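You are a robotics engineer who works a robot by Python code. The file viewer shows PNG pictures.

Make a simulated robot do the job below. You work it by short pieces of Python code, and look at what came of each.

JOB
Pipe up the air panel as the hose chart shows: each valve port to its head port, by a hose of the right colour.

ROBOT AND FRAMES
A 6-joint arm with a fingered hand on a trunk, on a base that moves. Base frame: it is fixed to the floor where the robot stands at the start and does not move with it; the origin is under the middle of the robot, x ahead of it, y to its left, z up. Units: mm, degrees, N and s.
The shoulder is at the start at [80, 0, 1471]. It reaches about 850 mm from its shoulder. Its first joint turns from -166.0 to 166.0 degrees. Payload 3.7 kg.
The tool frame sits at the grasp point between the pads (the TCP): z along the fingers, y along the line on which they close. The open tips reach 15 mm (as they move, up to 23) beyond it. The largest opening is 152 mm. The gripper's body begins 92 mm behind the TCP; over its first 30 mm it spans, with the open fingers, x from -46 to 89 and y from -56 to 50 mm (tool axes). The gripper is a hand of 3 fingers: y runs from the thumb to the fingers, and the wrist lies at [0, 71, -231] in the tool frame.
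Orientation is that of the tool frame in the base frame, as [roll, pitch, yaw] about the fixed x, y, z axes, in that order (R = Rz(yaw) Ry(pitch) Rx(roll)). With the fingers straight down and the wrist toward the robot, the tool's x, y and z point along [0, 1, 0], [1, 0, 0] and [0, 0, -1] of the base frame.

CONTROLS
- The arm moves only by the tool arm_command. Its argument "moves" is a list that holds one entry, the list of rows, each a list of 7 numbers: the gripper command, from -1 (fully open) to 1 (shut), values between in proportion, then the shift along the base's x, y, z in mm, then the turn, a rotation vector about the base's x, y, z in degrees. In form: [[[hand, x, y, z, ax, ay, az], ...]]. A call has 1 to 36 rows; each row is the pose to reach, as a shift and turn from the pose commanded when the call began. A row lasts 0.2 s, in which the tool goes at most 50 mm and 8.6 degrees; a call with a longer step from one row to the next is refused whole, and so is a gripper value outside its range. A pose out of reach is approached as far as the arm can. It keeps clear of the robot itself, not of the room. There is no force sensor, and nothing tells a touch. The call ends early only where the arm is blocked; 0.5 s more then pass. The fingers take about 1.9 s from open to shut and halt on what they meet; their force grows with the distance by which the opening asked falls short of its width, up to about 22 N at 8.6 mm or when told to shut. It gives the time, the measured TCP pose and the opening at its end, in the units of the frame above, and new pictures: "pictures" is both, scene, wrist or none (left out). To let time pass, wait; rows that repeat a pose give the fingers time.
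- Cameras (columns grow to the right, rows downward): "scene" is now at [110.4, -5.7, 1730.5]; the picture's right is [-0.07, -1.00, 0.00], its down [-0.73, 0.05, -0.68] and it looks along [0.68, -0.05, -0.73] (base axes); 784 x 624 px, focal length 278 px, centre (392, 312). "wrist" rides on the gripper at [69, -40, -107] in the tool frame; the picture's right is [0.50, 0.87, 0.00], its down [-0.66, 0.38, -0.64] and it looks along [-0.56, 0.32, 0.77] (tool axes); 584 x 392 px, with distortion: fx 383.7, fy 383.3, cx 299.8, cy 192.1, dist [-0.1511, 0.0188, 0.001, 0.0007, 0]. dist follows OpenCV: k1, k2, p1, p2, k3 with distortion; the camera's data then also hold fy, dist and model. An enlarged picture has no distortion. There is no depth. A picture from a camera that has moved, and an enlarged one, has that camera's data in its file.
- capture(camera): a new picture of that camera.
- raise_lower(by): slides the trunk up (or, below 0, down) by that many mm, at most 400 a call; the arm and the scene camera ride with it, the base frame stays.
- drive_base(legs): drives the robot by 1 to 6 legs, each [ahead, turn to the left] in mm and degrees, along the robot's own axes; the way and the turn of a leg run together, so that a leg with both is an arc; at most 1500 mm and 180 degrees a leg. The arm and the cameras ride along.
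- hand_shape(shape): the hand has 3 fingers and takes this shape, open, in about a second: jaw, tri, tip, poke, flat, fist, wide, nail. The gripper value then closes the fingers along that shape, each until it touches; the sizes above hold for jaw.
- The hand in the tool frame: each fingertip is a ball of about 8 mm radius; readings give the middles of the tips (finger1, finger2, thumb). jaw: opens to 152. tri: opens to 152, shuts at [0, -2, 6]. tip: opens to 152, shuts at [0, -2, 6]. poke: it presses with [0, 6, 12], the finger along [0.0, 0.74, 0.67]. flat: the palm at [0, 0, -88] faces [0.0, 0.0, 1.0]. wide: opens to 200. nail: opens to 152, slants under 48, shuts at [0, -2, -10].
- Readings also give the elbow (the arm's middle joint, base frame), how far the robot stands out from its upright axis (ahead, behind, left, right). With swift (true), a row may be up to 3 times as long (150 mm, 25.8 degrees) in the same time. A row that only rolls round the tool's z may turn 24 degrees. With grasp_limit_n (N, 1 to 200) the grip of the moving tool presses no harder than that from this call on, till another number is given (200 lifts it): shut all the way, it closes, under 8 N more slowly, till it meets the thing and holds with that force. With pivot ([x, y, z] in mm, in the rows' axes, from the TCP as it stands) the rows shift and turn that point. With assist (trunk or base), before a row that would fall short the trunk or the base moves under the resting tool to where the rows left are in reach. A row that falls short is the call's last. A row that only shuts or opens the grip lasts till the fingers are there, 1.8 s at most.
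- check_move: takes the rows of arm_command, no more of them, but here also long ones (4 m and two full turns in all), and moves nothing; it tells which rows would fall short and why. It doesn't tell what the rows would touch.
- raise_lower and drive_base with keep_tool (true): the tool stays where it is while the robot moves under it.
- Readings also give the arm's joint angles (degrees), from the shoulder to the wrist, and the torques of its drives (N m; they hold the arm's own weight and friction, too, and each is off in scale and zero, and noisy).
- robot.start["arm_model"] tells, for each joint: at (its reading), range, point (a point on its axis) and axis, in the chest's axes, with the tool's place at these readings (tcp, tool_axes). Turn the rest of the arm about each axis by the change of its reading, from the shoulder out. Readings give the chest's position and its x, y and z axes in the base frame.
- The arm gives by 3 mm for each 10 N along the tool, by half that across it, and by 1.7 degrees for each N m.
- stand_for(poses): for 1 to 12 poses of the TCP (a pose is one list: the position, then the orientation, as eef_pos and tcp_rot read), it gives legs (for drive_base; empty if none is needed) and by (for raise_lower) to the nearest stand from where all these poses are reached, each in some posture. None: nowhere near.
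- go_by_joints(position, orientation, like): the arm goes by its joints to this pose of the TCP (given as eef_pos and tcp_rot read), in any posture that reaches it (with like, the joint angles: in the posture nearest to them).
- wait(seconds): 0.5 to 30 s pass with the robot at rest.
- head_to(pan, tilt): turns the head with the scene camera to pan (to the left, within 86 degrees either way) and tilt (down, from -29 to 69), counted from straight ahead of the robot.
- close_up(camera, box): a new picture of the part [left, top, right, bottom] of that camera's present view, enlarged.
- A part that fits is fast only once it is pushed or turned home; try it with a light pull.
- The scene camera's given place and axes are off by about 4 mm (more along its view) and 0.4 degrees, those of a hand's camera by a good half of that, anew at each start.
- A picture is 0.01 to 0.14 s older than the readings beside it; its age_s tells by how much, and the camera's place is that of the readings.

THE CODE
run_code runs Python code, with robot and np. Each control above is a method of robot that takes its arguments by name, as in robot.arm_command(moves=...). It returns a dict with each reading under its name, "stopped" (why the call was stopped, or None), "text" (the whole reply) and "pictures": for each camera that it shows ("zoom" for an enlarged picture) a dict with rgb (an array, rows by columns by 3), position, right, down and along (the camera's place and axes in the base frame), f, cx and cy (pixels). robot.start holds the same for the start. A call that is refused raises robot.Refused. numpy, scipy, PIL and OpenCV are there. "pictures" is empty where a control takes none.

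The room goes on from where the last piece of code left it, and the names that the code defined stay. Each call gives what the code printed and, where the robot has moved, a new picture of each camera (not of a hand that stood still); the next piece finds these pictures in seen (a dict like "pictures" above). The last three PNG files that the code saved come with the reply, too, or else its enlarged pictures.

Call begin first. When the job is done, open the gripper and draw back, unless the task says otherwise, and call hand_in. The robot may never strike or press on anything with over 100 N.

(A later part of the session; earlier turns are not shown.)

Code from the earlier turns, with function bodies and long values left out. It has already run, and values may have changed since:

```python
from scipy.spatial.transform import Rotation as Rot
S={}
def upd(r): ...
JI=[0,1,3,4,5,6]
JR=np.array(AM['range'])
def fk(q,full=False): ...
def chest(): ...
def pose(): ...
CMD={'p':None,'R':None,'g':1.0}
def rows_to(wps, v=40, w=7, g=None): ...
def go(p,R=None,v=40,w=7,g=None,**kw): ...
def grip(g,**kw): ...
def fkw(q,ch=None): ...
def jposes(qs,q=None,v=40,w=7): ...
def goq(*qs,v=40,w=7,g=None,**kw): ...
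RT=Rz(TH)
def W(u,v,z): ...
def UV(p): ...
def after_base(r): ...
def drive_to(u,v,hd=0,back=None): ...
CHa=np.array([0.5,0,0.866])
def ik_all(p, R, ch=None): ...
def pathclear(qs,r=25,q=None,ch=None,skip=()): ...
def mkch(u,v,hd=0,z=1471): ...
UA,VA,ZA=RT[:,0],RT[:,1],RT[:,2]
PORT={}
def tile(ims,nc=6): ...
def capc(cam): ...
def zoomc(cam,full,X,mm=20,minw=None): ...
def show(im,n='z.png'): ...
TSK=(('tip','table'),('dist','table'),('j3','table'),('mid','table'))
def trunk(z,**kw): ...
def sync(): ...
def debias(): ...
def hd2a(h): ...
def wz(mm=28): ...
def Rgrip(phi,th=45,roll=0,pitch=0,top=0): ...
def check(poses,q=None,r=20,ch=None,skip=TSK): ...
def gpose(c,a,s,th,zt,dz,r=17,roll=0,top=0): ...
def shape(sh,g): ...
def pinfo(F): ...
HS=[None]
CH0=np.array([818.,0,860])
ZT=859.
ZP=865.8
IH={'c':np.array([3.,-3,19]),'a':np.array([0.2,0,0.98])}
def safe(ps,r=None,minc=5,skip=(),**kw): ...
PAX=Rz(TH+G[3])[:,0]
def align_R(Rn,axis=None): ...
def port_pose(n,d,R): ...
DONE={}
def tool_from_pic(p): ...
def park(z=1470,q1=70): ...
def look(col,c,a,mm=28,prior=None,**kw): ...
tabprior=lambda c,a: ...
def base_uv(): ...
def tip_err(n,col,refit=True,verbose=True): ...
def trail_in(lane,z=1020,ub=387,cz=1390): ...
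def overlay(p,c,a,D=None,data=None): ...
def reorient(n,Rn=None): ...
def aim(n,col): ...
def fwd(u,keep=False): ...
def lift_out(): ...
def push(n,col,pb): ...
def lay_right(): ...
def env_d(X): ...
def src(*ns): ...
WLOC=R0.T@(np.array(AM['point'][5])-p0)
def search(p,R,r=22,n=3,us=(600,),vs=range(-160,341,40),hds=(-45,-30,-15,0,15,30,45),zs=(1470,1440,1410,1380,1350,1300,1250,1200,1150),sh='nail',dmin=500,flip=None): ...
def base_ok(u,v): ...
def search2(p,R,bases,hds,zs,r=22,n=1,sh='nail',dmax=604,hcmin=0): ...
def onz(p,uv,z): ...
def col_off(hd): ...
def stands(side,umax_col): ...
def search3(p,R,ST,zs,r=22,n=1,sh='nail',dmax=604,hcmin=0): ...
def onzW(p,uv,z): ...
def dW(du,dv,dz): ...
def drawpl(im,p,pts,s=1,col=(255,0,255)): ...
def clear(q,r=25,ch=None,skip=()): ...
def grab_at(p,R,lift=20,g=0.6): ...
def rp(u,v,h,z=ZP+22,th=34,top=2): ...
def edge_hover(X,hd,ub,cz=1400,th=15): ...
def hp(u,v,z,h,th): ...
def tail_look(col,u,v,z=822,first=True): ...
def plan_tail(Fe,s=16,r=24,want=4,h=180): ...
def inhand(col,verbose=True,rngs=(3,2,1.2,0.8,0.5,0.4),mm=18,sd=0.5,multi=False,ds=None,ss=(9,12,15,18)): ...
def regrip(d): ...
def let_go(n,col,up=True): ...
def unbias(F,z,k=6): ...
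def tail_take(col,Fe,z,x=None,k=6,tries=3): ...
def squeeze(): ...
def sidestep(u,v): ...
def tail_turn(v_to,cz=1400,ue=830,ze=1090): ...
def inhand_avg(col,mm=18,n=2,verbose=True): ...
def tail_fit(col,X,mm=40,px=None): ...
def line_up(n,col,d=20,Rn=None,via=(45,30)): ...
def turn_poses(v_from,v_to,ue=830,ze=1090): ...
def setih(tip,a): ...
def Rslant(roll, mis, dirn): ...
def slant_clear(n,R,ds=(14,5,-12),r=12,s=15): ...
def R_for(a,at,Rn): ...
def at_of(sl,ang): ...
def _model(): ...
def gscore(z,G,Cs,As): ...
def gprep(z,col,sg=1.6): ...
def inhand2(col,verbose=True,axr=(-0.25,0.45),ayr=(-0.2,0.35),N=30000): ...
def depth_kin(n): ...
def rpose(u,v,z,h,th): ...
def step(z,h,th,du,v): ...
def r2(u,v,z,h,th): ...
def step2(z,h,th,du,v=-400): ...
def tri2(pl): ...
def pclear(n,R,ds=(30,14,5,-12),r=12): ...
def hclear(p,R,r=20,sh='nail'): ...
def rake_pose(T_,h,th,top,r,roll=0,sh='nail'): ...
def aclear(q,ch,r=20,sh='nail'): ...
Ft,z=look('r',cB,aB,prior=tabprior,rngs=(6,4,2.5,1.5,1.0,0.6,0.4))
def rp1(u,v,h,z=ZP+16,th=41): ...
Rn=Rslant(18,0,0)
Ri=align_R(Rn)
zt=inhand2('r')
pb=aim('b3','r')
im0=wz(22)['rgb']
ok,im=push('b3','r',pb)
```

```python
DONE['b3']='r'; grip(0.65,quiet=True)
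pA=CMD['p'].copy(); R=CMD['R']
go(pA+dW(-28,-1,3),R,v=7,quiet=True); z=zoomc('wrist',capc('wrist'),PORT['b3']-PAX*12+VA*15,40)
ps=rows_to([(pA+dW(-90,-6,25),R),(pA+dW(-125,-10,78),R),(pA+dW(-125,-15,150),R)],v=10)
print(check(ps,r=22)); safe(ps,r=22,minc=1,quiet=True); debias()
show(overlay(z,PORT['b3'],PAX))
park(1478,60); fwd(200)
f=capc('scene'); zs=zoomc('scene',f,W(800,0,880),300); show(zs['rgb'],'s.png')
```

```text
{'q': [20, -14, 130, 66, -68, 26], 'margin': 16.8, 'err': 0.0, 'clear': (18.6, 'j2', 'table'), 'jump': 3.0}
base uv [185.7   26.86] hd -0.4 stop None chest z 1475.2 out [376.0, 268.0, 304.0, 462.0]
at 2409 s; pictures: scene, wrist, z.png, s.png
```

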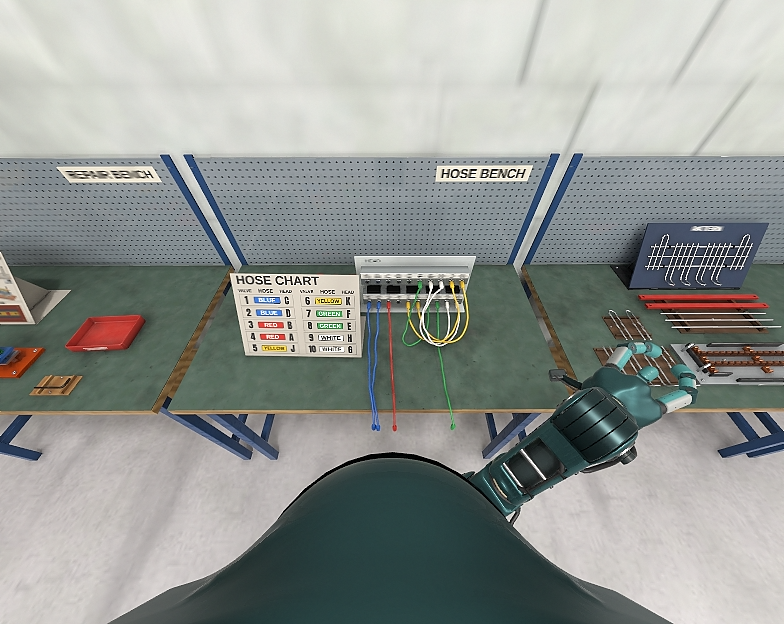

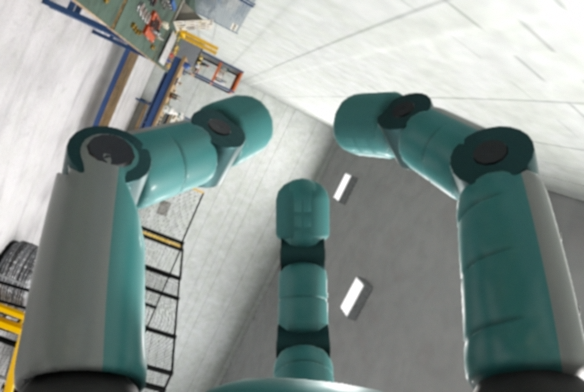

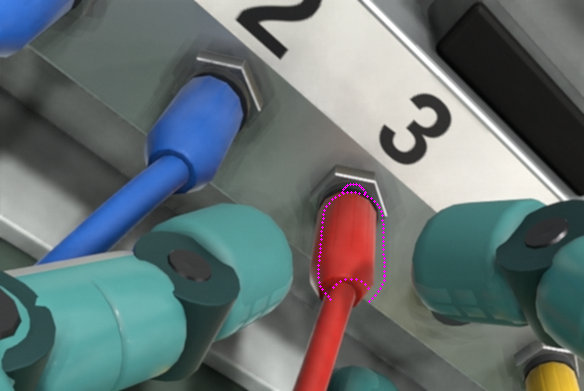

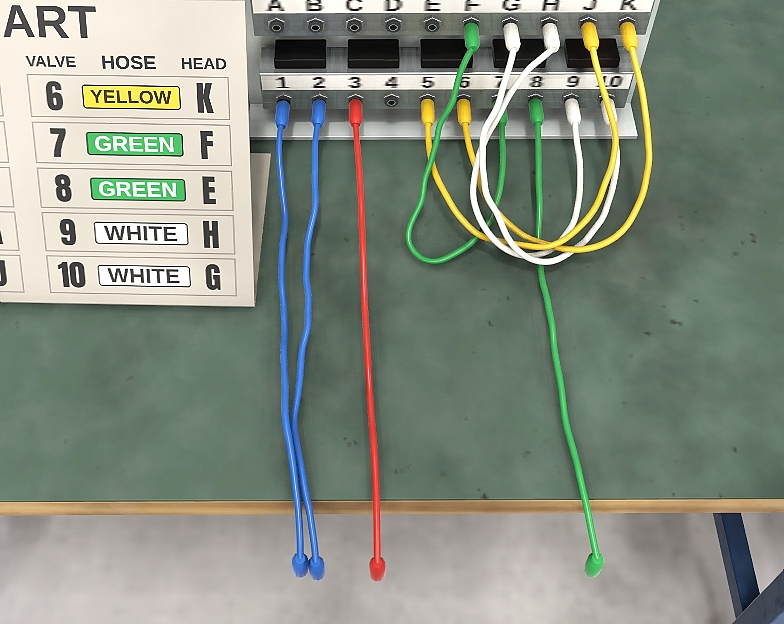

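```python
cA=W(1252,368,ZP); aA=hd2a(90)
ST=[(600,379,0),(600,379,20),(600,379,-20),(590,385,30),(590,385,-30),(604,300,0),(604,300,20),(604,240,20),(590,240,30)]
out=[]
for top in(0,1,2):
  for th in(20,27,34,41):
    for h in(-55,-70,-85,55,70,85):
        p,R=gpose(cA-aA*(10 if h<0 else 17),hd2a(h),0,th,-10,3,top=top)
        if hclear(p,R,22)[0][0]<3: continue
        o=search3(p,R,ST,(1300,1350,1390,1420),r=22)
        if o and o[0][3][0]>0: out.append((o[0][0],top,th,h,o[0]))
for o in sorted(out,key=lambda x_:-x_[0])[:15]: print(o)
```

```text
at 2409 s; pictures: none, as the robot has not moved
```

```python
for top in(0,1,2):
  for th in(15,27,41):
    for h in(-25,-45,-65,-85,25,45,65,85):
        p,R=gpose(cA-aA*(10 if h<0 else 17),hd2a(h),0,th,-10,3,top=top)
        hc=hclear(p,R,22)[0]
        if hc[0]<0: continue
        o=search3(p,R,ST,(1250,1300,1350,1380,1410,1440),r=22,dmax=612)
        if o and o[0][3][0]>-25: print(top,th,h,hc,np.round(UV(p+R@WLOC)),o[0][1:])
```

```text
0 15 -25 (4.5, 'cam', 'peg') [1213.  309. 1093.] ((604, 300, 20, 1380), [22, 53, 20, 36, -70, 66], (-8.0, 'fore', 'chart'), 606)
0 15 25 (10.9, 'j2', 'peg') [1265.  289. 1093.] ((604, 240, 20, 1250), [18, 67, 19, 29, -105, 35], (-19.6, 'elbow', 'chart'), 606)
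0 27 -25 (20.4, 'j2', 'table') [1171.  328. 1085.] ((604, 300, 20, 1440), [20, 46, 20, 37, -52, 57], (1.9, 'fore', 'chart'), 606)
0 27 -45 (5.0, 'cam', 'peg') [1166.  358. 1085.] ((600, 379, -20, 1440), [-21, 44, 23, -150, 43, -101], (-5.0, 'fore', 'chart'), 605)
0 41 -65 (1.5, 'cam', 'peg') [1149.  433. 1064.] ((600, 379, 20, 1440), [17, 42, 21, -5, -26, 119], (-18.0, 'fore', 'chart'), 606)
0 41 25 (10.9, 'j2', 'table') [1177.  248. 1064.] ((604, 240, 20, 1410), [22, 47, 20, 40, -73, 6], (-17.0, 'fore', 'chart'), 606)
1 15 -25 (10.9, 'j2', 'peg') [1265.  420. 1093.] ((600, 379, 0, 1250), [-4, 67, 19, -27, -108, -30], (-17.8, 'elbow', 'chart'), 607)
1 15 25 (10.9, 'j2', 'peg') [1213.  400. 1093.] ((600, 379, 0, 1380), [-2, 52, 22, -36, -71, -67], (-12.0, 'fore', 'chart'), 605)
1 15 45 (22.8, 'j2', 'peg') [1198.  384. 1093.] ((604, 240, 20, 1380), [7, 51, 24, -35, -66, -76], (-20.0, 'fore', 'chart'), 604)
1 15 65 (27.6, 'j2', 'table') [1190.  364. 1093.] ((600, 379, 20, 1410), [25, 50, 20, 154, 42, 70], (2.6, 'fore', 'chart'), 606)
1 15 85 (13.4, 'j2', 'peg') [1190.  342. 1093.] ((604, 240, 20, 1410), [12, 49, 22, -21, -41, -120], (-2.5, 'fore', 'chart'), 605)
1 27 25 (20.4, 'j2', 'table') [1171.  381. 1085.] ((600, 379, 0, 1440), [0, 45, 22, -37, -53, -58], (-1.9, 'fore', 'chart'), 606)
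1 27 45 (20.4, 'j2', 'table') [1166.  351. 1085.] ((600, 379, -20, 1440), [-20, 44, 23, 149, 43, 101], (-5.2, 'fore', 'chart'), 605)
1 27 65 (20.4, 'j2', 'table') [1171.  322. 1085.] ((604, 300, 20, 1440), [21, 45, 20, -18, -34, -105], (1.6, 'fore', 'chart'), 606)
1 27 85 (13.9, 'j2', 'peg') [1186.  296. 1085.] ((604, 300, 20, 1410), [24, 45, 28, 4, -39, -143], (-17.6, 'fore', 'chart'), 602)
1 41 65 (10.9, 'j2', 'table') [1149.  276. 1064.] ((604, 300, 20, 1440), [26, 41, 25, 8, -28, -125], (-23.1, 'fore', 'chart'), 604)
2 15 -25 (10.9, 'j2', 'peg') [1146.  408. 1066.] ((604, 300, 0, 1440), [-13, 41, 25, 117, 35, 82], (-23.0, 'fore', 'chart'), 604)
at 2409 s; pictures: none, as the robot has not moved
```

```python
print(JR)
for q4 in(0,5,10,15,20,25,30):
    q=np.array([0,45,0,q4,0,-35,-105.]); pp,RR,pts=fk(q,True); print(q4,round(np.linalg.norm(pts[4][0]-pts[1][0]),1),np.round(pts[2][0]),np.round(pts[3][0]),np.round(pts[4][0]))
def chart_gap(q,ch):
    c,C=ch; p_,R_,pts=fk(np.array(q,float),True); sh,el,wr=[C@pts[i][0]+c for i in(1,2,4)]; f0=C@pts[3][0]+c; fa=C@pts[3][1]
    A=np.array([sh+(el-sh)*t for t in(0.6,0.8,1)]+[f0+fa*t for t in(-60,-25,0,30,60,90,120,160)])
    return np.round(env_d(A)['chart']).astype(int).tolist(),np.round(UV(el)).tolist(),np.round(UV(f0)).tolist()
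for th,h in((27,65),(30,65),(30,70),(30,60)):
    p,R=gpose(cA-aA*18,hd2a(h),0,th,-10,3,top=1); wv=UV(p+R@WLOC); print(th,h,np.round(wv))
    for cz in(1430,1440,1445,1450,1455,1460):
        ch=mkch(604,wv[1],0,cz)
        for q in ik_all(p,R,ch):
            if q[1]>0 and q[5]<0: print('  ',cz,np.round(q[JI]).astype(int).tolist(),aclear(q,ch),chart_gap(q,ch))
```

```text
[[-164.  164.]
 [ -66.  124.]
 [   0.    0.]
 [   2.  147.]
 [-164.  164.]
 [-115.   55.]
 [-172.  172.]]
0 603.0 [ 346.   -0. -216.] [ 381.   -0. -300.] [ 506.   -0. -426.]
5 605.5 [ 346.   -0. -216.] [ 388.   -0. -297.] [ 524.   -0. -412.]
10 606.9 [ 346.   -0. -216.] [ 395.   -0. -293.] [ 540.   -0. -395.]
15 607.1 [ 346.   -0. -216.] [ 401.   -0. -289.] [ 555.   -0. -378.]
20 606.2 [ 346.   -0. -216.] [ 407.   -0. -284.] [ 568.   -0. -359.]
25 604.1 [ 346.   -0. -216.] [ 413.   -0. -278.] [ 580.   -0. -339.]
30 601.0 [ 346.   -0. -216.] [ 418.   -0. -272.] [ 590.   -0. -318.]
27 65 [1171.  321. 1085.]
   1430 [0, 39, 35, -15, -43, -108] (-30.7, 'fore', 'chart') ([212, 143, 76, 36, 15, 27, 53, 82, 112, 142, 181], [928.0, 321.0, 1188.0], [999.0, 321.0, 1132.0])
   1440 [0, 42, 28, -17, -38, -106] (-13.8, 'fore', 'chart') ([221, 154, 89, 47, 32, 38, 59, 85, 113, 142, 182], [937.0, 321.0, 1208.0], [1004.0, 321.0, 1147.0])
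   1445 [0, 44, 23, -18, -35, -105] (-1.5, 'fore', 'chart') ([226, 161, 100, 58, 44, 48, 65, 88, 115, 143, 182], [945.0, 321.0, 1222.0], [1008.0, 321.0, 1157.0])
30 65 [1166.  310. 1082.]
   1430 [0, 38, 37, -12, -42, -109] (-37.1, 'fore', 'chart') ([211, 143, 74, 37, 9, 20, 48, 78, 107, 137, 177], [922.0, 310.0, 1183.0], [994.0, 310.0, 1128.0])
   1440 [0, 40, 31, -13, -38, -108] (-21.5, 'fore', 'chart') ([220, 152, 85, 45, 24, 30, 52, 80, 109, 138, 177], [931.0, 310.0, 1201.0], [998.0, 310.0, 1141.0])
   1445 [0, 42, 26, -14, -35, -107] (-11.4, 'fore', 'chart') ([224, 158, 94, 52, 35, 38, 56, 82, 110, 139, 178], [937.0, 310.0, 1213.0], [1001.0, 310.0, 1149.0])
   1450 [0, 44, 19, -16, -31, -104] (4.7, 'fore', 'chart') ([231, 167, 108, 66, 51, 52, 65, 87, 113, 140, 178], [948.0, 310.0, 1231.0], [1007.0, 310.0, 1162.0])
30 70 [1170.  303. 1082.]
   1430 [0, 40, 34, -8, -40, -116] (-30.6, 'fore', 'chart') ([212, 143, 76, 36, 15, 26, 53, 82, 112, 141, 181], [929.0, 303.0, 1189.0], [999.0, 303.0, 1132.0])
   1440 [0, 42, 26, -9, -35, -115] (-12.1, 'fore', 'chart') ([221, 154, 91, 49, 34, 39, 59, 85, 113, 142, 181], [939.0, 303.0, 1211.0], [1004.0, 303.0, 1147.0])
   1445 [0, 45, 19, -11, -30, -113] (3.9, 'fore', 'chart') ([228, 163, 105, 63, 50, 52, 67, 90, 116, 144, 182], [950.0, 303.0, 1229.0], [1010.0, 303.0, 1160.0])
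30 60 [1163.  318. 1082.]
   1430 [0, 37, 39, -16, -44, -103] (-40.1, 'fore', 'chart') ([211, 143, 74, 39, 6, 15, 45, 74, 104, 134, 174], [917.0, 318.0, 1178.0], [990.0, 318.0, 1124.0])
   1440 [0, 39, 34, -17, -40, -101] (-27.2, 'fore', 'chart') ([219, 151, 83, 44, 19, 24, 47, 76, 105, 135, 174], [924.0, 318.0, 1195.0], [993.0, 318.0, 1136.0])
   1445 [0, 40, 30, -18, -38, -100] (-18.8, 'fore', 'chart') ([223, 156, 89, 49, 27, 30, 50, 77, 106, 135, 174], [929.0, 318.0, 1205.0], [996.0, 318.0, 1143.0])
   1450 [0, 41, 25, -19, -35, -98] (-8.2, 'fore', 'chart') ([228, 162, 98, 56, 38, 39, 55, 80, 107, 136, 175], [936.0, 318.0, 1218.0], [999.0, 318.0, 1152.0])
at 2409 s; pictures: none, as the robot has not moved
```

```python
def vpose(c,a,s,th,r=15,dz=1.5,h=0):
    R=Rgrip(h,th); return c-a*s+[0,0,dz+abs(np.sin(np.radians(th)))*r*0.75]-R@np.array([0,-0.25*r,6.]),R
def aclear(q,ch,r=20,sh='nail'):
    HS[0]=sh; c=clear(q,r,ch,tuple(TSK)+('tip','dist','j3','mid','j2','prox','base','body','cam')); HS[0]=None; return c
for th in(-4,0,4,8):
  p,R=vpose(cA,aA,11,th); wv=UV(p+R@WLOC); print(th,np.round(wv),hclear(p,R,24,'tri'))
  for vb in(wv[1],280):
    for cz in range(1400,1479,3):
        ch=mkch(602,vb,0,cz)
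        for q in ik_all(p,R,ch):
            if q[1]>0 and q[5]<0 and 17<q[3]<25: print('  ',round(vb),cz,np.round(q[JI]).astype(int).tolist(),aclear(q,ch),chart_gap(q,ch)[0])
```

```text
-4 [1306.  293. 1102.] [(-29.8, 'wrist', 'peg'), (41.9, 'j2', 'table')]
0 [1289.  293. 1104.] [(-13.4, 'wrist', 'peg'), (45.3, 'j2', 'table')]
4 [1273.  293. 1107.] [(3.2, 'wrist', 'peg'), (44.1, 'j2', 'table')]
8 [1256.  293. 1108.] [(13.6, 'j2', 'peg'), (42.7, 'j2', 'table')]
at 2409 s; pictures: none, as the robot has not moved
```

```python
def vpose(c,a,s,th,d=4,dz=1.5,h=0):
    R=Rgrip(h,th,top=2); return c-a*s+[0,0,dz+np.sin(np.radians(abs(th)))*(17 if th>0 else 23)]-R@np.array([0,-d,6.]),R
for th in(-4,0,4,8):
  p,R=vpose(cA,aA,11,th); wv=UV(p+R@WLOC); print(th,np.round(wv),hclear(p,R,27,'tri'))
  for vb in(wv[1],280):
    for cz in range(1400,1479,3):
        ch=mkch(602,vb,0,cz)
        for q in ik_all(p,R,ch):
            if q[1]>0 and q[5]<0 and 17<q[3]<27: print('  ',round(vb),cz,np.round(q[JI]).astype(int).tolist(),aclear(q,ch),chart_gap(q,ch)[0])
```

```text
-4 [1194.  357. 1110.] [(7.6, 'j2', 'peg'), (43.0, 'j2', 'table')]
   280 1421 [-9, 48, 25, -8, -38, -167] (5.0, 'fore', 'chart') [213, 150, 94, 53, 54, 64, 85, 110, 136, 164, 202]
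   280 1424 [-9, 49, 22, -9, -36, -166] (13.4, 'fore', 'chart') [217, 155, 103, 61, 61, 70, 88, 112, 138, 165, 202]
0 [1177.  357. 1104.] [(10.9, 'j2', 'peg'), (45.3, 'j2', 'table')]
   280 1442 [-9, 46, 24, -11, -30, -163] (7.6, 'fore', 'chart') [228, 164, 105, 63, 54, 58, 74, 96, 122, 149, 186]
   280 1445 [-9, 47, 20, -12, -28, -162] (17.4, 'fore', 'chart') [232, 170, 115, 73, 63, 66, 79, 100, 124, 150, 186]
4 [1161.  357. 1099.] [(14.3, 'j2', 'peg'), (44.1, 'j2', 'table')]
   280 1460 [-9, 43, 24, -16, -24, -159] (7.8, 'fore', 'chart') [240, 175, 113, 71, 54, 53, 63, 82, 107, 133, 171]
   280 1463 [-9, 45, 20, -18, -21, -157] (17.7, 'fore', 'chart') [244, 181, 122, 80, 64, 62, 69, 86, 109, 135, 171]
8 [1145.  357. 1094.] [(18.1, 'j2', 'peg'), (42.6, 'j2', 'table')]
   280 1475 [-9, 41, 23, -23, -18, -151] (5.5, 'fore', 'chart') [251, 185, 121, 80, 57, 49, 53, 70, 93, 119, 156]
at 2409 s; pictures: none, as the robot has not moved
```

```python
shape('tri',0.48); park(1478,45)
print([clear(S['joint angles'],30,mkch(u,270,0,1478)) for u in(400,500,602)])
drive_to(300,270,0); fwd(560)
(u_,v_),h_=base_uv(); after_base(robot.drive_base(legs=[[0,float(-h_)],[float(601-u_),0]]))
print(base_uv(),S['fingertips'])
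f=capc('scene'); zs=zoomc('scene',f,W(1252,330,866),120); show(zs['rgb'],'s.png')
```

```text
[(226.9, 'cam', 'chart'), (174.7, 'cam', 'chart'), (112.2, 'fore', 'chart')]
[[0, 65.18702611717555], [268.7784816189545, 0], [0, -64.78702611717554]]
base uv [308.05 268.72] hd -2.7 stop None chest z 1476.4 out [469.0, 268.0, 304.0, 391.0]
base uv [570.71 257.96] hd -3.0 stop None chest z 1476.0 out [471.0, 268.0, 304.0, 391.0]
base uv [602.75 258.45] hd 0.0 stop None chest z 1476.4 out [472.0, 268.0, 304.0, 391.0]
(array([602.75, 258.45]), 0.0) [[24.7, 15.0, 6.2], [-22.9, 14.2, 6.4], [0.0, -27.3, 5.6]]
at 2423 s; pictures: scene, wrist, s.png
```

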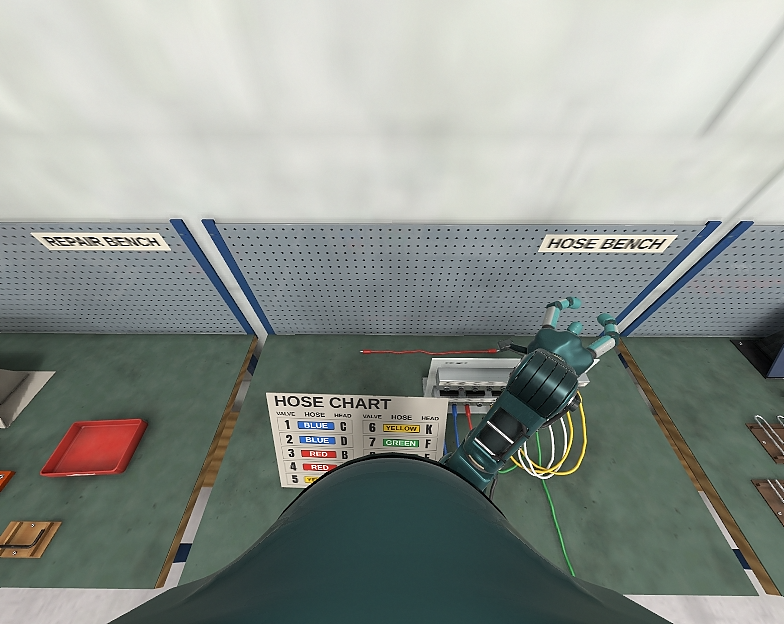

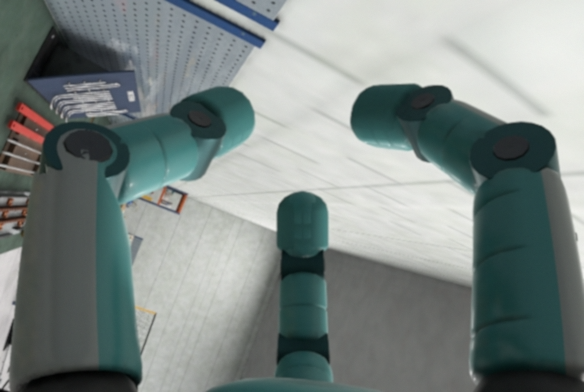

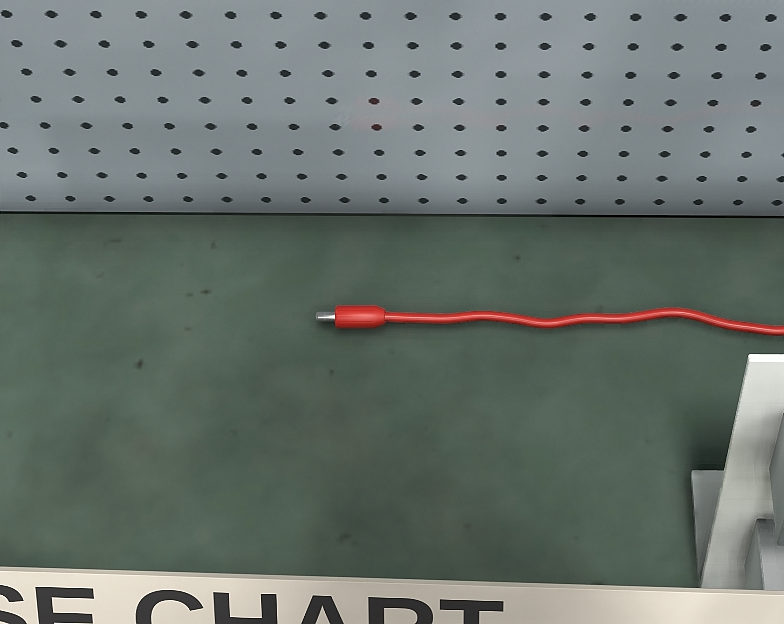

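```python
print(onzW(zs,(335,317),ZP),onzW(zs,(385,316),ZP),onzW(zs,(0,568),1125),onzW(zs,(700,590),1125),onzW(zs,(392,214),ZT))
print(UV(CH0@RT.T) if False else CH0,CHa, CH0+305*CHa)
cA=W(*onzW(zs,(335,317),ZP)); pg,Rg=vpose(cA,aA,11,0); wg=pg+Rg@WLOC
def shoulder(ch=None):
    c,C=ch or chest(); return C@fk(np.array(S['joint angles'],float),True)[2][1][0]+c
sh_=shoulder(); print(UV(sh_),UV(wg))
def arc_pose(v,dd,th=0,uw=None,hd=0,ch=None):
    s_=UV(shoulder(ch)); uw=UV(wg)[0] if uw is None else uw; zz=s_[2]-np.sqrt(max(0,dd**2-(uw-s_[0])**2-(v-s_[1])**2)); R=Rgrip(hd,th,top=2)
    return W(uw,v,zz)-R@WLOC,R
for v in(600,560,520,480,440,400,357):
    dd=605.8 if v<450 else 604 if v<500 else 600
    p,R=arc_pose(v,dd); print(v,np.round(UV(p)),[(np.round(q[JI]).astype(int).tolist(),aclear(q,chest()),clear(q,27)) for q in ik_all(p,R) if q[1]>0 and q[5]<0])
```

```text
[1250.82  366.43  865.8 ] [1251.71  336.    865.8 ] [ 976.72  454.23 1125.  ] [ 969.62  185.64 1125.  ] [1332.51  336.27  859.  ]
[818.   0. 860.] [0.5  0.   0.87] [ 970.5     0.   1124.13]
[ 683.11  255.56 1476.33] [1176.1   355.43 1103.89]
600 [1247.  600. 1246.] [([-35, 77, 29, -23, -73, -145], (62.2, 'flange', 'peg'), (12.0, 'j2', 'peg'))]
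560 [1247.  560. 1090.] [([-32, 61, 31, -23, -59, -142], (49.2, 'flange', 'peg'), (12.0, 'j2', 'peg'))]
520 [1247.  520. 1029.] [([-28, 55, 31, -23, -52, -143], (49.2, 'flange', 'peg'), (12.0, 'j2', 'peg'))]
480 [1247.  480.  979.] [([-24, 53, 25, -23, -43, -144], (49.2, 'flange', 'peg'), (12.0, 'j2', 'peg'))]
440 [1247.  440.  946.] [([-20, 51, 21, -22, -36, -146], (49.2, 'flange', 'peg'), (12.1, 'j2', 'peg'))]
400 [1247.  400.  925.] [([-16, 49, 21, -20, -33, -151], (49.2, 'flange', 'peg'), (12.1, 'j2', 'peg'))]
357 [1247.  357.  909.] [([-11, 47, 21, -15, -30, -158], (46.1, 'fore', 'chart'), (12.1, 'j2', 'peg'))]
at 2423 s; pictures: none, as the robot has not moved
```

```python
R=Rgrip(0,0,top=2)
qa=[q for q in ik_all(W(1190,540,1170),R) if q[1]>0 and q[5]<0][0]; qm=np.array(S['joint angles'],float); qm[0]=-10; qm[6]=-60
print(np.round(qa),pathclear([qm,qa],27))
arc=[arc_pose(v,dd,uw=uw) for v,dd,uw in((540,600,1160),(500,603,1165),(460,605,1168),(420,605.8,1172),(385,605.8,1175),(357,605.8,1176))]
ck=check(rows_to([(W(1190,540,1170),R)],v=1e4,w=1e4)+rows_to(arc,v=10)[-1:],q=qa,r=27)
if pathclear([qm,qa],27)[0]>20:
    goq(qm,qa,v=30,w=7,quiet=True); debias(); print(S['joint angles'],UV(pose()[0]),S['chest position'])
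    ps=rows_to(arc[:4],v=12); print(check(ps,r=27)); safe(ps,r=27,minc=10,quiet=True); debias(); print(S['joint angles'],UV(pose()[0]),S['chest position'])
```

```text
[ -33.   50.    0.   74.  -21.  -89. -153.] (44.3, 'fore', 'chart')
[-33.1, 50.1, 0.0, 74.2, -20.7, -89.2, -152.8] [1187.8   541.31 1171.7 ] [637.9, 144.1, 1476.2]
{'q': [-18, 51, 18, -23, -32, -146], 'margin': 15.7, 'err': 0.0, 'clear': (16.1, 'j2', 'peg'), 'jump': 6.9}
[-18.2, 49.1, 0.0, 21.7, -20.9, -34.2, -148.2] [1239.8   419.19  928.8 ] [637.4, 143.1, 1477.0]
at 2438 s; pictures: scene, wrist
```

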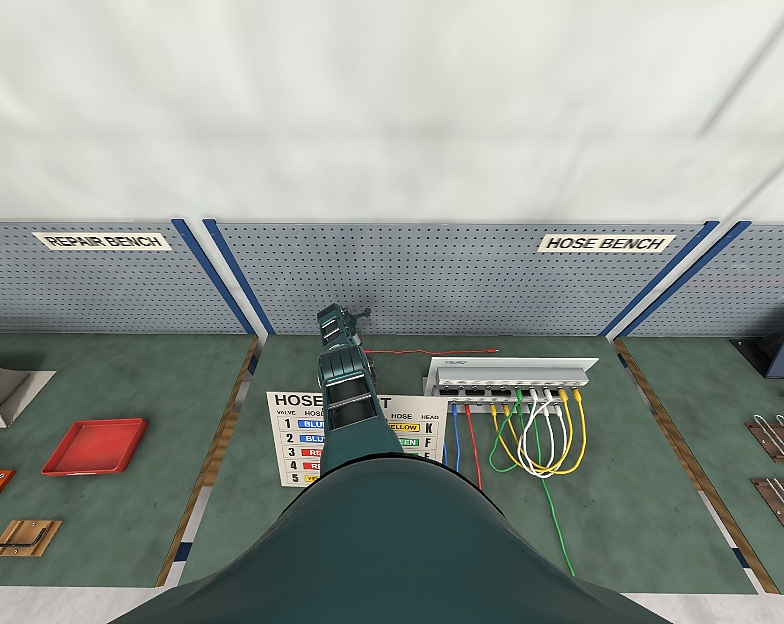

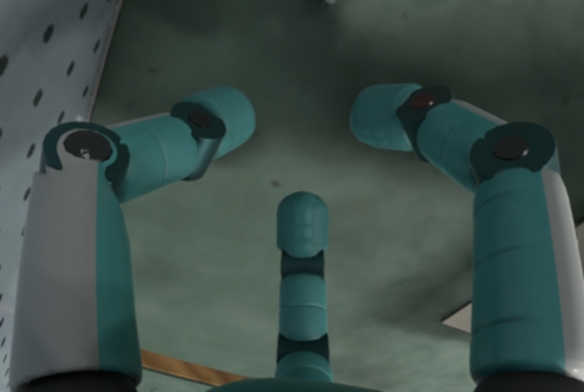

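```python
off=CMD['p']-arc[3][0]; print(UV(off))
ps=rows_to([(a_[0]+dW(1,0,0),a_[1]) for a_ in arc[4:]],v=8); print(check(ps,r=27)); safe(ps,r=27,minc=8,quiet=True); debias(); print(S['joint angles'],UV(pose()[0]),S['chest position'])
Ft,z=look('r',cA,aA,prior=tabprior,rngs=(6,4,2.5,1.5,1.0,0.6,0.4),mm=34); pinfo(Ft); show(overlay(z,Ft['c'],Ft['a']))
print(chart_gap(S['joint angles'],chest()),aclear(S['joint angles'],chest()))
```

```text
[-0.98 -0.27  0.26]
{'q': [-11, 49, 16, -16, -27, -157], 'margin': 11.5, 'err': 1.5, 'clear': (12.4, 'j2', 'peg'), 'jump': 5.3}
Traceback (most recent call last):
  File "code319", line 2, in <module>
    ps=rows_to([(a_[0]+dW(1,0,0),a_[1]) for a_ in arc[4:]],v=8); print(check(ps,r=27)); safe(ps,r=27,minc=8,quiet=True); debias(); print(S['joint angles'],UV(pose()[0]),S['chest position'])
                                                                                        ~~~~^^^^^^^^^^^^^^^^^^^^^^^^^^^
  File "code61", line 4, in safe
    if ck['err']>1 or ck['clear'][0]<minc or ck['jump']>25: raise RuntimeError(str(ck))
                                                            ^^^^^^^^^^^^^^^^^^^^^^^^^^^
RuntimeError: {'q': [-11, 49, 16, -16, -27, -157], 'margin': 11.5, 'err': 1.5, 'clear': (12.4, 'j2', 'peg'), 'jump': 5.3}
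at 2438 s; pictures: none, as the robot has not moved
```

```python
ps=rows_to([(a_[0]+off,a_[1]) for a_ in arc[4:]],v=8); print(check(ps,r=27)); safe(ps,r=27,minc=8,quiet=True); debias(); print(S['joint angles'],UV(pose()[0]),S['chest position'])
Ft,z=look('r',cA,aA,prior=tabprior,rngs=(6,4,2.5,1.5,1.0,0.6,0.4),mm=34); pinfo(Ft); show(overlay(z,Ft['c'],Ft['a']))
print(chart_gap(S['joint angles'],chest()),aclear(S['joint angles'],chest()))
```

```text
{'q': [-11, 49, 17, -16, -28, -157], 'margin': 15.3, 'err': 0.0, 'clear': (13.1, 'j2', 'peg'), 'jump': 3.4}
[-11.4, 47.4, 0.0, 20.4, -15.1, -29.4, -157.9] [1244.53  357.94  908.4 ] [637.6, 143.2, 1476.5]
fit inl 105 / 111 [9, 16, 17, 46, 17, 0] rms 0.08 
plug [1252.18  367.62  865.84] heading 90.4 pitch 0.5
([261, 201, 147, 105, 94, 93, 99, 112, 131, 153, 186], [951.0, 311.0, 1271.0], [1014.0, 324.0, 1207.0]) (48.1, 'fore', 'chart')
at 2440 s; pictures: scene, wrist, z.png
```

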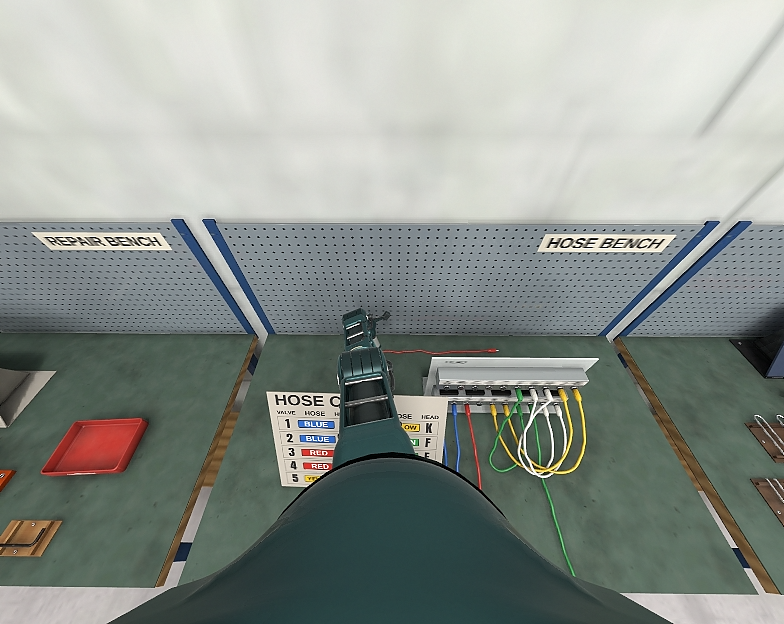

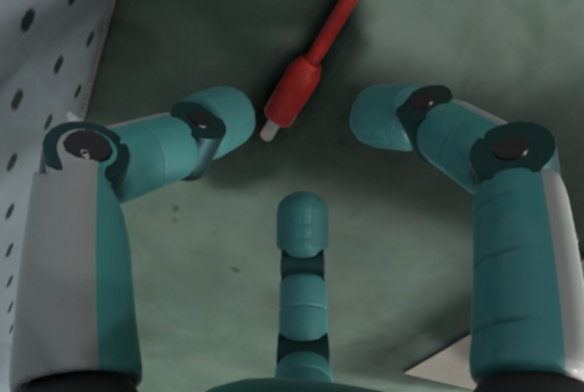

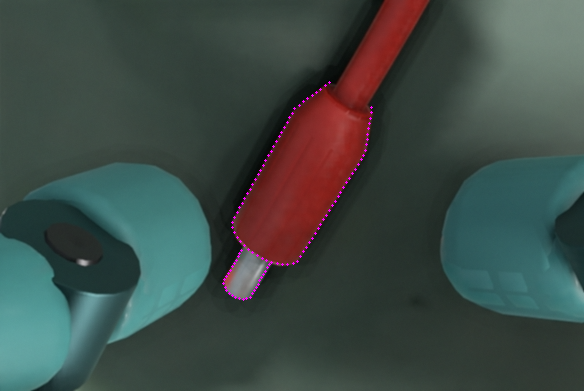

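```python
pg,Rg=vpose(Ft['c'],Ft['a'],11.5,0); d_=UV(pg-pose()[0]); print(d_)
go(CMD['p']+dW(d_[0],d_[1],d_[0]*1.35),CMD['R'],v=3,quiet=True); print(S['joint angles'],UV(pose()[0]))
t0=np.array(S['joint torques'])
for tgt in(895,882):
    upd(robot.raise_lower(by=float(tgt-pose()[0][2]))); sync(); print(UV(pose()[0]),S['joint angles'],np.array(S['joint torques'])-t0,aclear(S['joint angles'],chest()))
show(wz(36)['rgb'])
```

```text
[  3.73  -1.82 -35.16]
[-11.1, 48.6, 0.0, 19.2, -14.9, -29.3, -158.3] [1249.12  355.63  914.1 ]
[1249.61  355.21  896.7 ] [-11.1, 48.7, 0.0, 19.2, -14.8, -29.4, -158.4] [-0.51 -0.81  0.06  0.41 -0.2   0.03  0.04] (36.1, 'fore', 'chart')
[1249.86  356.07  881.2 ] [-11.1, 48.7, 0.0, 19.1, -14.8, -29.3, -158.3] [-0.38 -0.46 -0.21  0.21 -0.17  0.06  0.05] (23.0, 'fore', 'chart')
at 2443 s; pictures: scene, wrist, z.png
```

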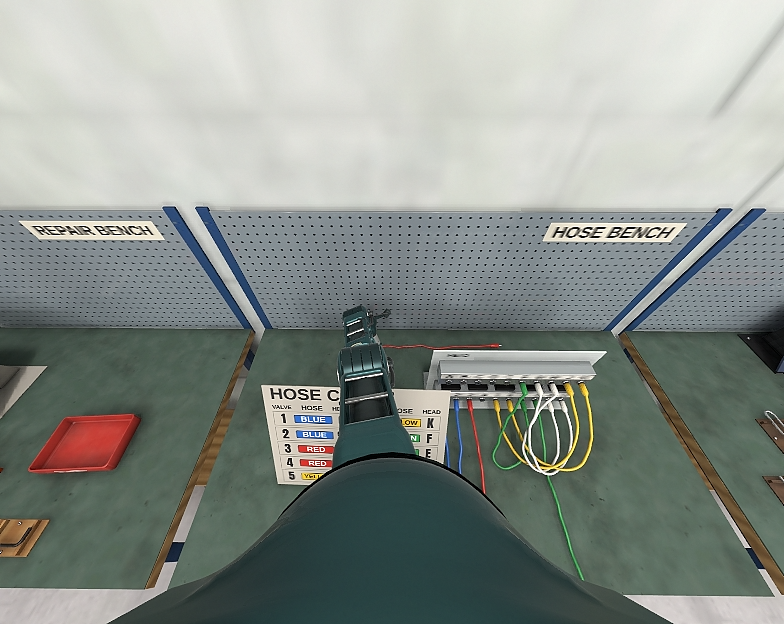

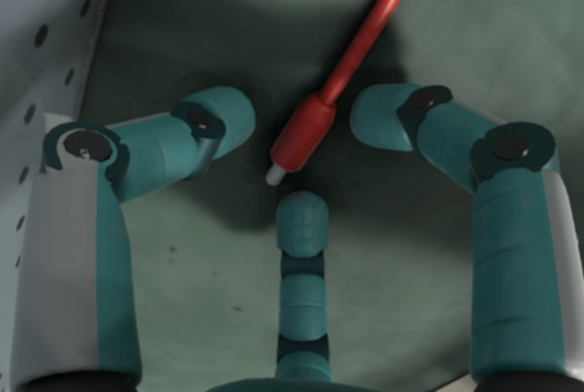

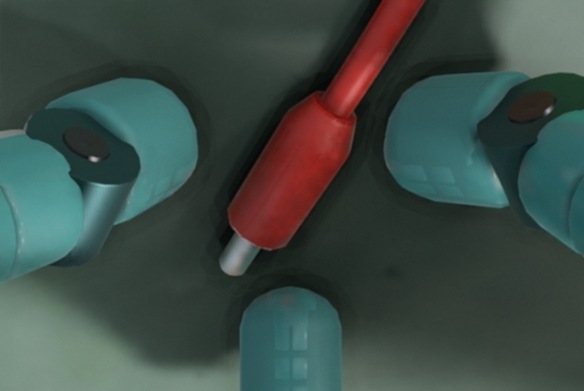

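```python
Ft,z=look('r',Ft['c'],Ft['a'],prior=tabprior,rngs=(3,2,1.2,0.6,0.4),mm=30); pp,RR=tool_from_pic(z); print(RR.T@(Ft['c']-Ft['a']*11.5-pp))
upd(robot.raise_lower(by=float(874.6-pose()[0][2]))); sync(); print(UV(pose()[0]),np.array(S['joint torques'])-t0,aclear(S['joint angles'],chest()))
im=wz(30)['rgb']
grip(1.0,grasp_limit_n=5,quiet=True); grip(1.0,quiet=True); print(S['fingertips'],S['grip_width'],S['joint angles'],np.array(S['joint torques'])-t0)
show(tile([im,wz(30)['rgb']],2))
```

```text
fit inl 101 / 109 [10, 13, 17, 45, 16, 0] rms 0.07 
[-0.58 -2.   14.39]
[1250.11  355.81  875.7 ] [-0.2  -1.83 -0.05 -0.66 -0.08 -0.29  0.05] (17.9, 'fore', 'chart')
[[14.0, 7.5, 4.0], [-13.3, 6.9, 4.8], [-0.8, -16.5, 5.8]] 17.4 [-11.2, 48.9, 0.0, 18.7, -15.1, -28.9, -158.1] [-0.08 -2.67  0.02 -0.73 -0.17 -0.28  0.  ]
at 2445 s; pictures: scene, wrist, z.png
```

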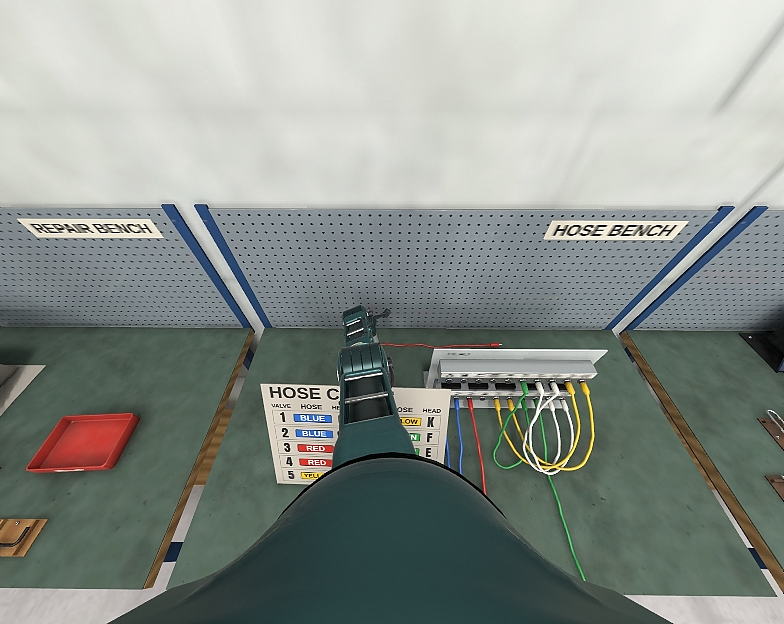

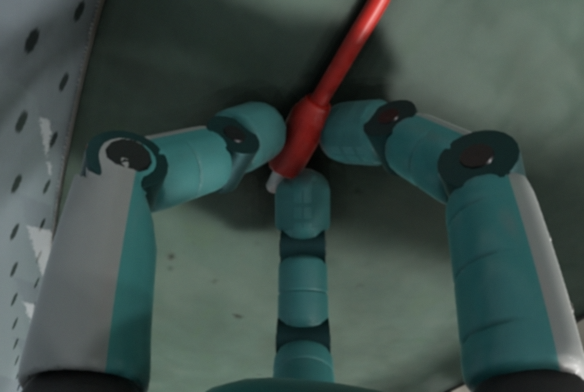

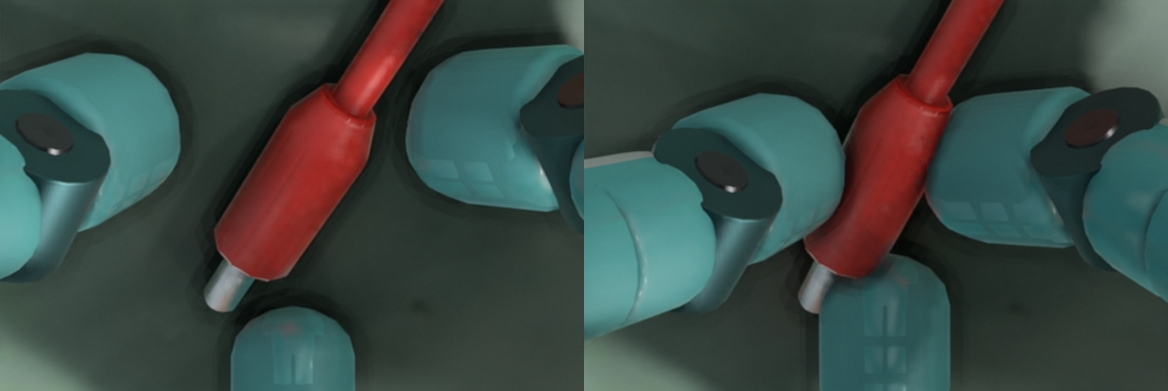

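```python
upd(robot.raise_lower(by=float(1477-S['chest position'][2]))); sync(); print(UV(pose()[0]),S['fingertips'],S['grip_width'],S['joint angles'])
grip(1.0,grasp_limit_n=8,quiet=True); upd(robot.wait(seconds=0.5)); print(S['fingertips'],S['grip_width'])
show(wz(45)['rgb'])
```

```text
[1249.11  355.12  913.8 ] [[12.1, 5.9, 6.4], [-10.6, 5.5, 6.1], [0.4, -10.6, 6.4]] 7.1 [-11.1, 48.7, 0.0, 18.9, -14.9, -29.1, -158.2]
[[6.6, 3.3, 5.8], [-5.8, 4.1, 7.2], [0.5, -6.0, 7.2]] 0.2
at 2448 s; pictures: scene, wrist, z.png
```

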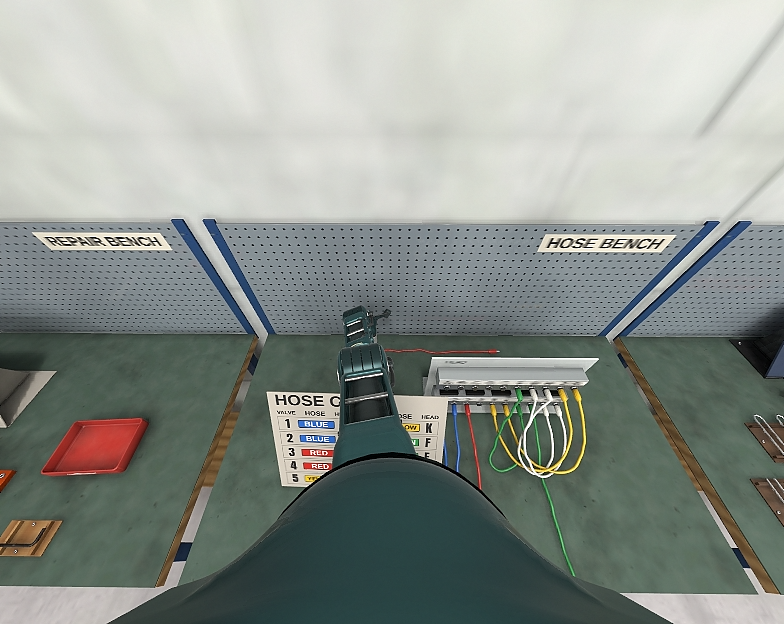

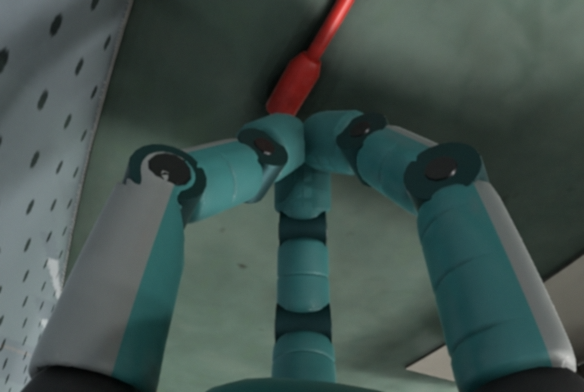

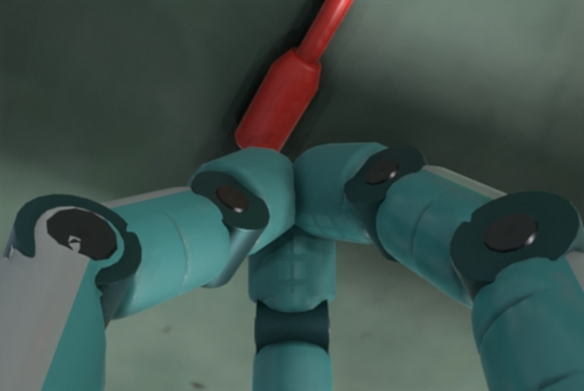

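```python
grip(0.5,quiet=True)
Ft,z=look('r',Ft['c'],Ft['a'],prior=tabprior,rngs=(6,4,2.5,1.5,1.0,0.6,0.4),mm=34); pinfo(Ft); show(overlay(z,Ft['c'],Ft['a']))
ps=rows_to([(a_[0]+off,a_[1]) for a_ in arc[::-1][1:]]+[(W(1195,540,1165),Rgrip(0,0,top=2))],v=12); print(check(ps,r=27)); safe(ps,r=27,minc=8,quiet=True); debias()
(u_,v_),h_=base_uv()
for th,h in((30,68),(30,75),(30,82),(27,75)):
    p,R=gpose(Ft['c']-Ft['a']*18,hd2a(h),0,th,-10,3+1.5,top=1); wv=UV(p+R@WLOC); print(th,h,np.round(wv),hclear(p,R,24))
    for cz in np.arange(1420,1460,1.0):
        ch=mkch(u_,v_,h_,cz)
        for q in ik_all(p,R,ch):
            if q[1]>0 and q[5]<0 and q[3]<21: print('  ',cz,np.round(q[JI]).astype(int).tolist(),aclear(q,ch),chart_gap(q,ch)[0])
```

```text
fit inl 111 / 113 [10, 21, 17, 47, 16, 0] rms 0.06 
plug [1256.15  365.47  865.82] heading 90.7 pitch 0.5
{'q': [-32, 51, 71, -20, -87, -153], 'margin': 11.5, 'err': 0.7, 'clear': (11.6, 'j2', 'peg'), 'jump': 7.3}
30 68 [1172.  303. 1083.] [(19.3, 'j2', 'table'), (23.0, 'j2', 'peg')]
   1437.0 [-5, 45, 20, -17, -34, -102] (-0.5, 'fore', 'chart') [222, 158, 99, 57, 45, 50, 67, 91, 118, 146, 184]
   1438.0 [-5, 46, 18, -18, -32, -101] (4.1, 'fore', 'chart') [224, 161, 104, 61, 50, 54, 69, 92, 119, 146, 184]
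30 75 [1178.  293. 1083.] [(16.3, 'j2', 'peg'), (19.3, 'j2', 'table')]
   1430.0 [-4, 46, 20, -9, -32, -116] (0.4, 'fore', 'chart') [218, 154, 97, 54, 46, 53, 72, 96, 123, 151, 190]
30 82 [1186.  284. 1083.] [(10.3, 'j2', 'peg'), (19.3, 'j2', 'table')]
   1420.0 [-3, 47, 21, 0, -33, -130] (-1.3, 'fore', 'chart') [210, 147, 90, 48, 45, 54, 76, 102, 130, 158, 197]
   1421.0 [-3, 48, 18, 0, -32, -130] (3.0, 'fore', 'chart') [212, 149, 95, 53, 49, 58, 78, 103, 130, 158, 197]
27 75 [1181.  304. 1087.] [(16.0, 'j2', 'peg'), (21.3, 'j2', 'table')]
   1428.0 [-5, 47, 20, -14, -34, -112] (2.8, 'fore', 'chart') [217, 153, 97, 55, 49, 56, 75, 99, 126, 154, 192]
at 2456 s; pictures: scene, wrist, z.png
```

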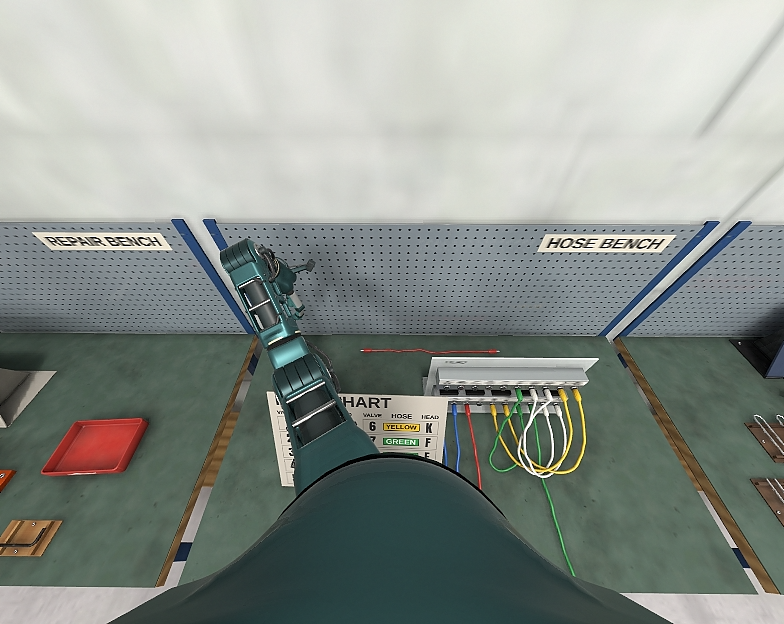

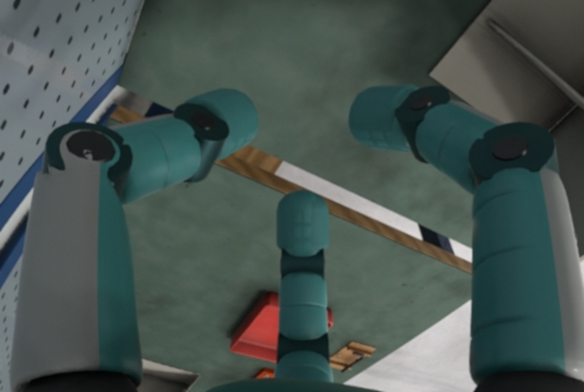

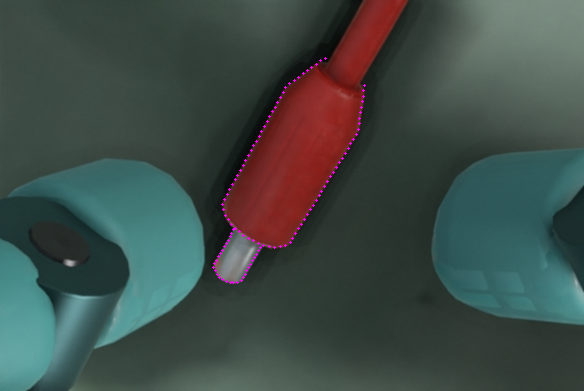

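```python
qn=np.array(S['joint angles'],float)
qs_=[np.array([-25,75,0,90,-15,-90,-120.]),np.array([0,88,0,92,0,-30,-110.]),np.array([0,88,0,92,0,50,-110.])]
for q in qs_: print(np.round(UV(fkw(q)[0])),clear(q,27))
print(pathclear(qs_,27))
print([np.round(UV(p_)).tolist() for p_,_ in jposes(qs_,v=150,w=30)])
```

```text
[1264.  554. 1560.] (191.7, 'tip', 'peg')
[1196.  346. 1938.] (275.2, 'fore', 'peg')
[ 907.  345. 1929.] (275.2, 'fore', 'peg')
(27.0, 'j2', 'peg')
[[1236.0, 561.0, 1273.0], [1261.0, 567.0, 1390.0], [1268.0, 560.0, 1513.0], [1288.0, 523.0, 1629.0], [1298.0, 488.0, 1697.0], [1292.0, 451.0, 1766.0], [1274.0, 415.0, 1828.0], [1241.0, 379.0, 1887.0], [1196.0, 346.0, 1938.0], [1163.0, 346.0, 1960.0], [1127.0, 346.0, 1975.0], [1089.0, 346.0, 1984.0], [1050.0, 346.0, 1986.0], [1011.0, 346.0, 1982.0], [974.0, 346.0, 1970.0], [939.0, 346.0, 1953.0], [907.0, 345.0, 1929.0]]
at 2456 s; pictures: none, as the robot has not moved
```

```python
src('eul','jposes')
q1_=np.array([-28,62,0,92,-15,-100,-135.]); print(pathclear([q1_]+qs_[:2],27))
goq(q1_,*qs_[:2],v=35,w=7,quiet=True); debias()
def goj(q):
    p,R=fkw(q); upd(robot.go_by_joints(position=[float(a_) for a_ in p],orientation=[float(a_) for a_ in Rot.from_matrix(R).as_euler('xyz',degrees=True)],like=[float(a_) for a_ in q])); sync(); print(S['joint angles'],S['chest position'][2])
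goj(np.array([0,88,0,92,0,45,-110.]))
res_=[]
for q2,q4 in((88,92),(92,92),(96,92),(102,92),(110,92),(120,92)):
    goq(np.array([0,q2,0,q4,0,45,-110.]),quiet=True); q=np.array(S['joint angles'],float); pp,RR,pts=fk(q,True); f0,fa=pts[3]
    res_.append((np.degrees(np.arctan2(-fa[0],fa[2])),S['stands out'][0]-f0[0])); print(np.round(res_[-1],1),S['stands out'][0],np.round(pts[2][0]),np.round(pts[4][0]),S['joint angles'])
```

```text
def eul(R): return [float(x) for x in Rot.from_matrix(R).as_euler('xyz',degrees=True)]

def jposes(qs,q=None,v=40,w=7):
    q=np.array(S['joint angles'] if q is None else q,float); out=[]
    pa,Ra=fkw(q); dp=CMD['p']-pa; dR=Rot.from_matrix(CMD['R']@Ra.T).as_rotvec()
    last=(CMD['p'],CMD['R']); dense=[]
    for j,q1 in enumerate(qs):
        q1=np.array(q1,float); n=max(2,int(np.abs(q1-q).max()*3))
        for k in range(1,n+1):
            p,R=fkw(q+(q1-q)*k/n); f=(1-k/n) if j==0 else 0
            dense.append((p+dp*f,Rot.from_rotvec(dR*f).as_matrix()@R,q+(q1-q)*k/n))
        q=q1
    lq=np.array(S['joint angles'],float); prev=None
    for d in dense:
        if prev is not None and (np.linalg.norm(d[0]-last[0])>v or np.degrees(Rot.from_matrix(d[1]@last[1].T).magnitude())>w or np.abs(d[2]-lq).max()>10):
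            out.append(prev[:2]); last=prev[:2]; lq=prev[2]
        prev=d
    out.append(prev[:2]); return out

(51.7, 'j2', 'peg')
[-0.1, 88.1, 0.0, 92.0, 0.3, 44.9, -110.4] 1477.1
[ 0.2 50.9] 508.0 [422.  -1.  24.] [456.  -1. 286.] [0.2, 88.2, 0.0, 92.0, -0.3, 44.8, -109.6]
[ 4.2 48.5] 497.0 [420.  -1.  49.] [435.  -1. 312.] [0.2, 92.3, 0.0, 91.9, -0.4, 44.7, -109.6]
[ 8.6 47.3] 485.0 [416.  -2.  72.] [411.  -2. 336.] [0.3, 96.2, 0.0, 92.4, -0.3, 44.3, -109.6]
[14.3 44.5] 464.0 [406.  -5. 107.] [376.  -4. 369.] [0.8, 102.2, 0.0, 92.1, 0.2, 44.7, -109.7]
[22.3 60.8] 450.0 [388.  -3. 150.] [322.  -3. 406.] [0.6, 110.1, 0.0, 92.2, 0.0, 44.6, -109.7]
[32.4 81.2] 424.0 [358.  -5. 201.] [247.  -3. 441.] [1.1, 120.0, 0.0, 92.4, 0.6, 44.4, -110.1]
at 2470 s; pictures: scene, wrist
```

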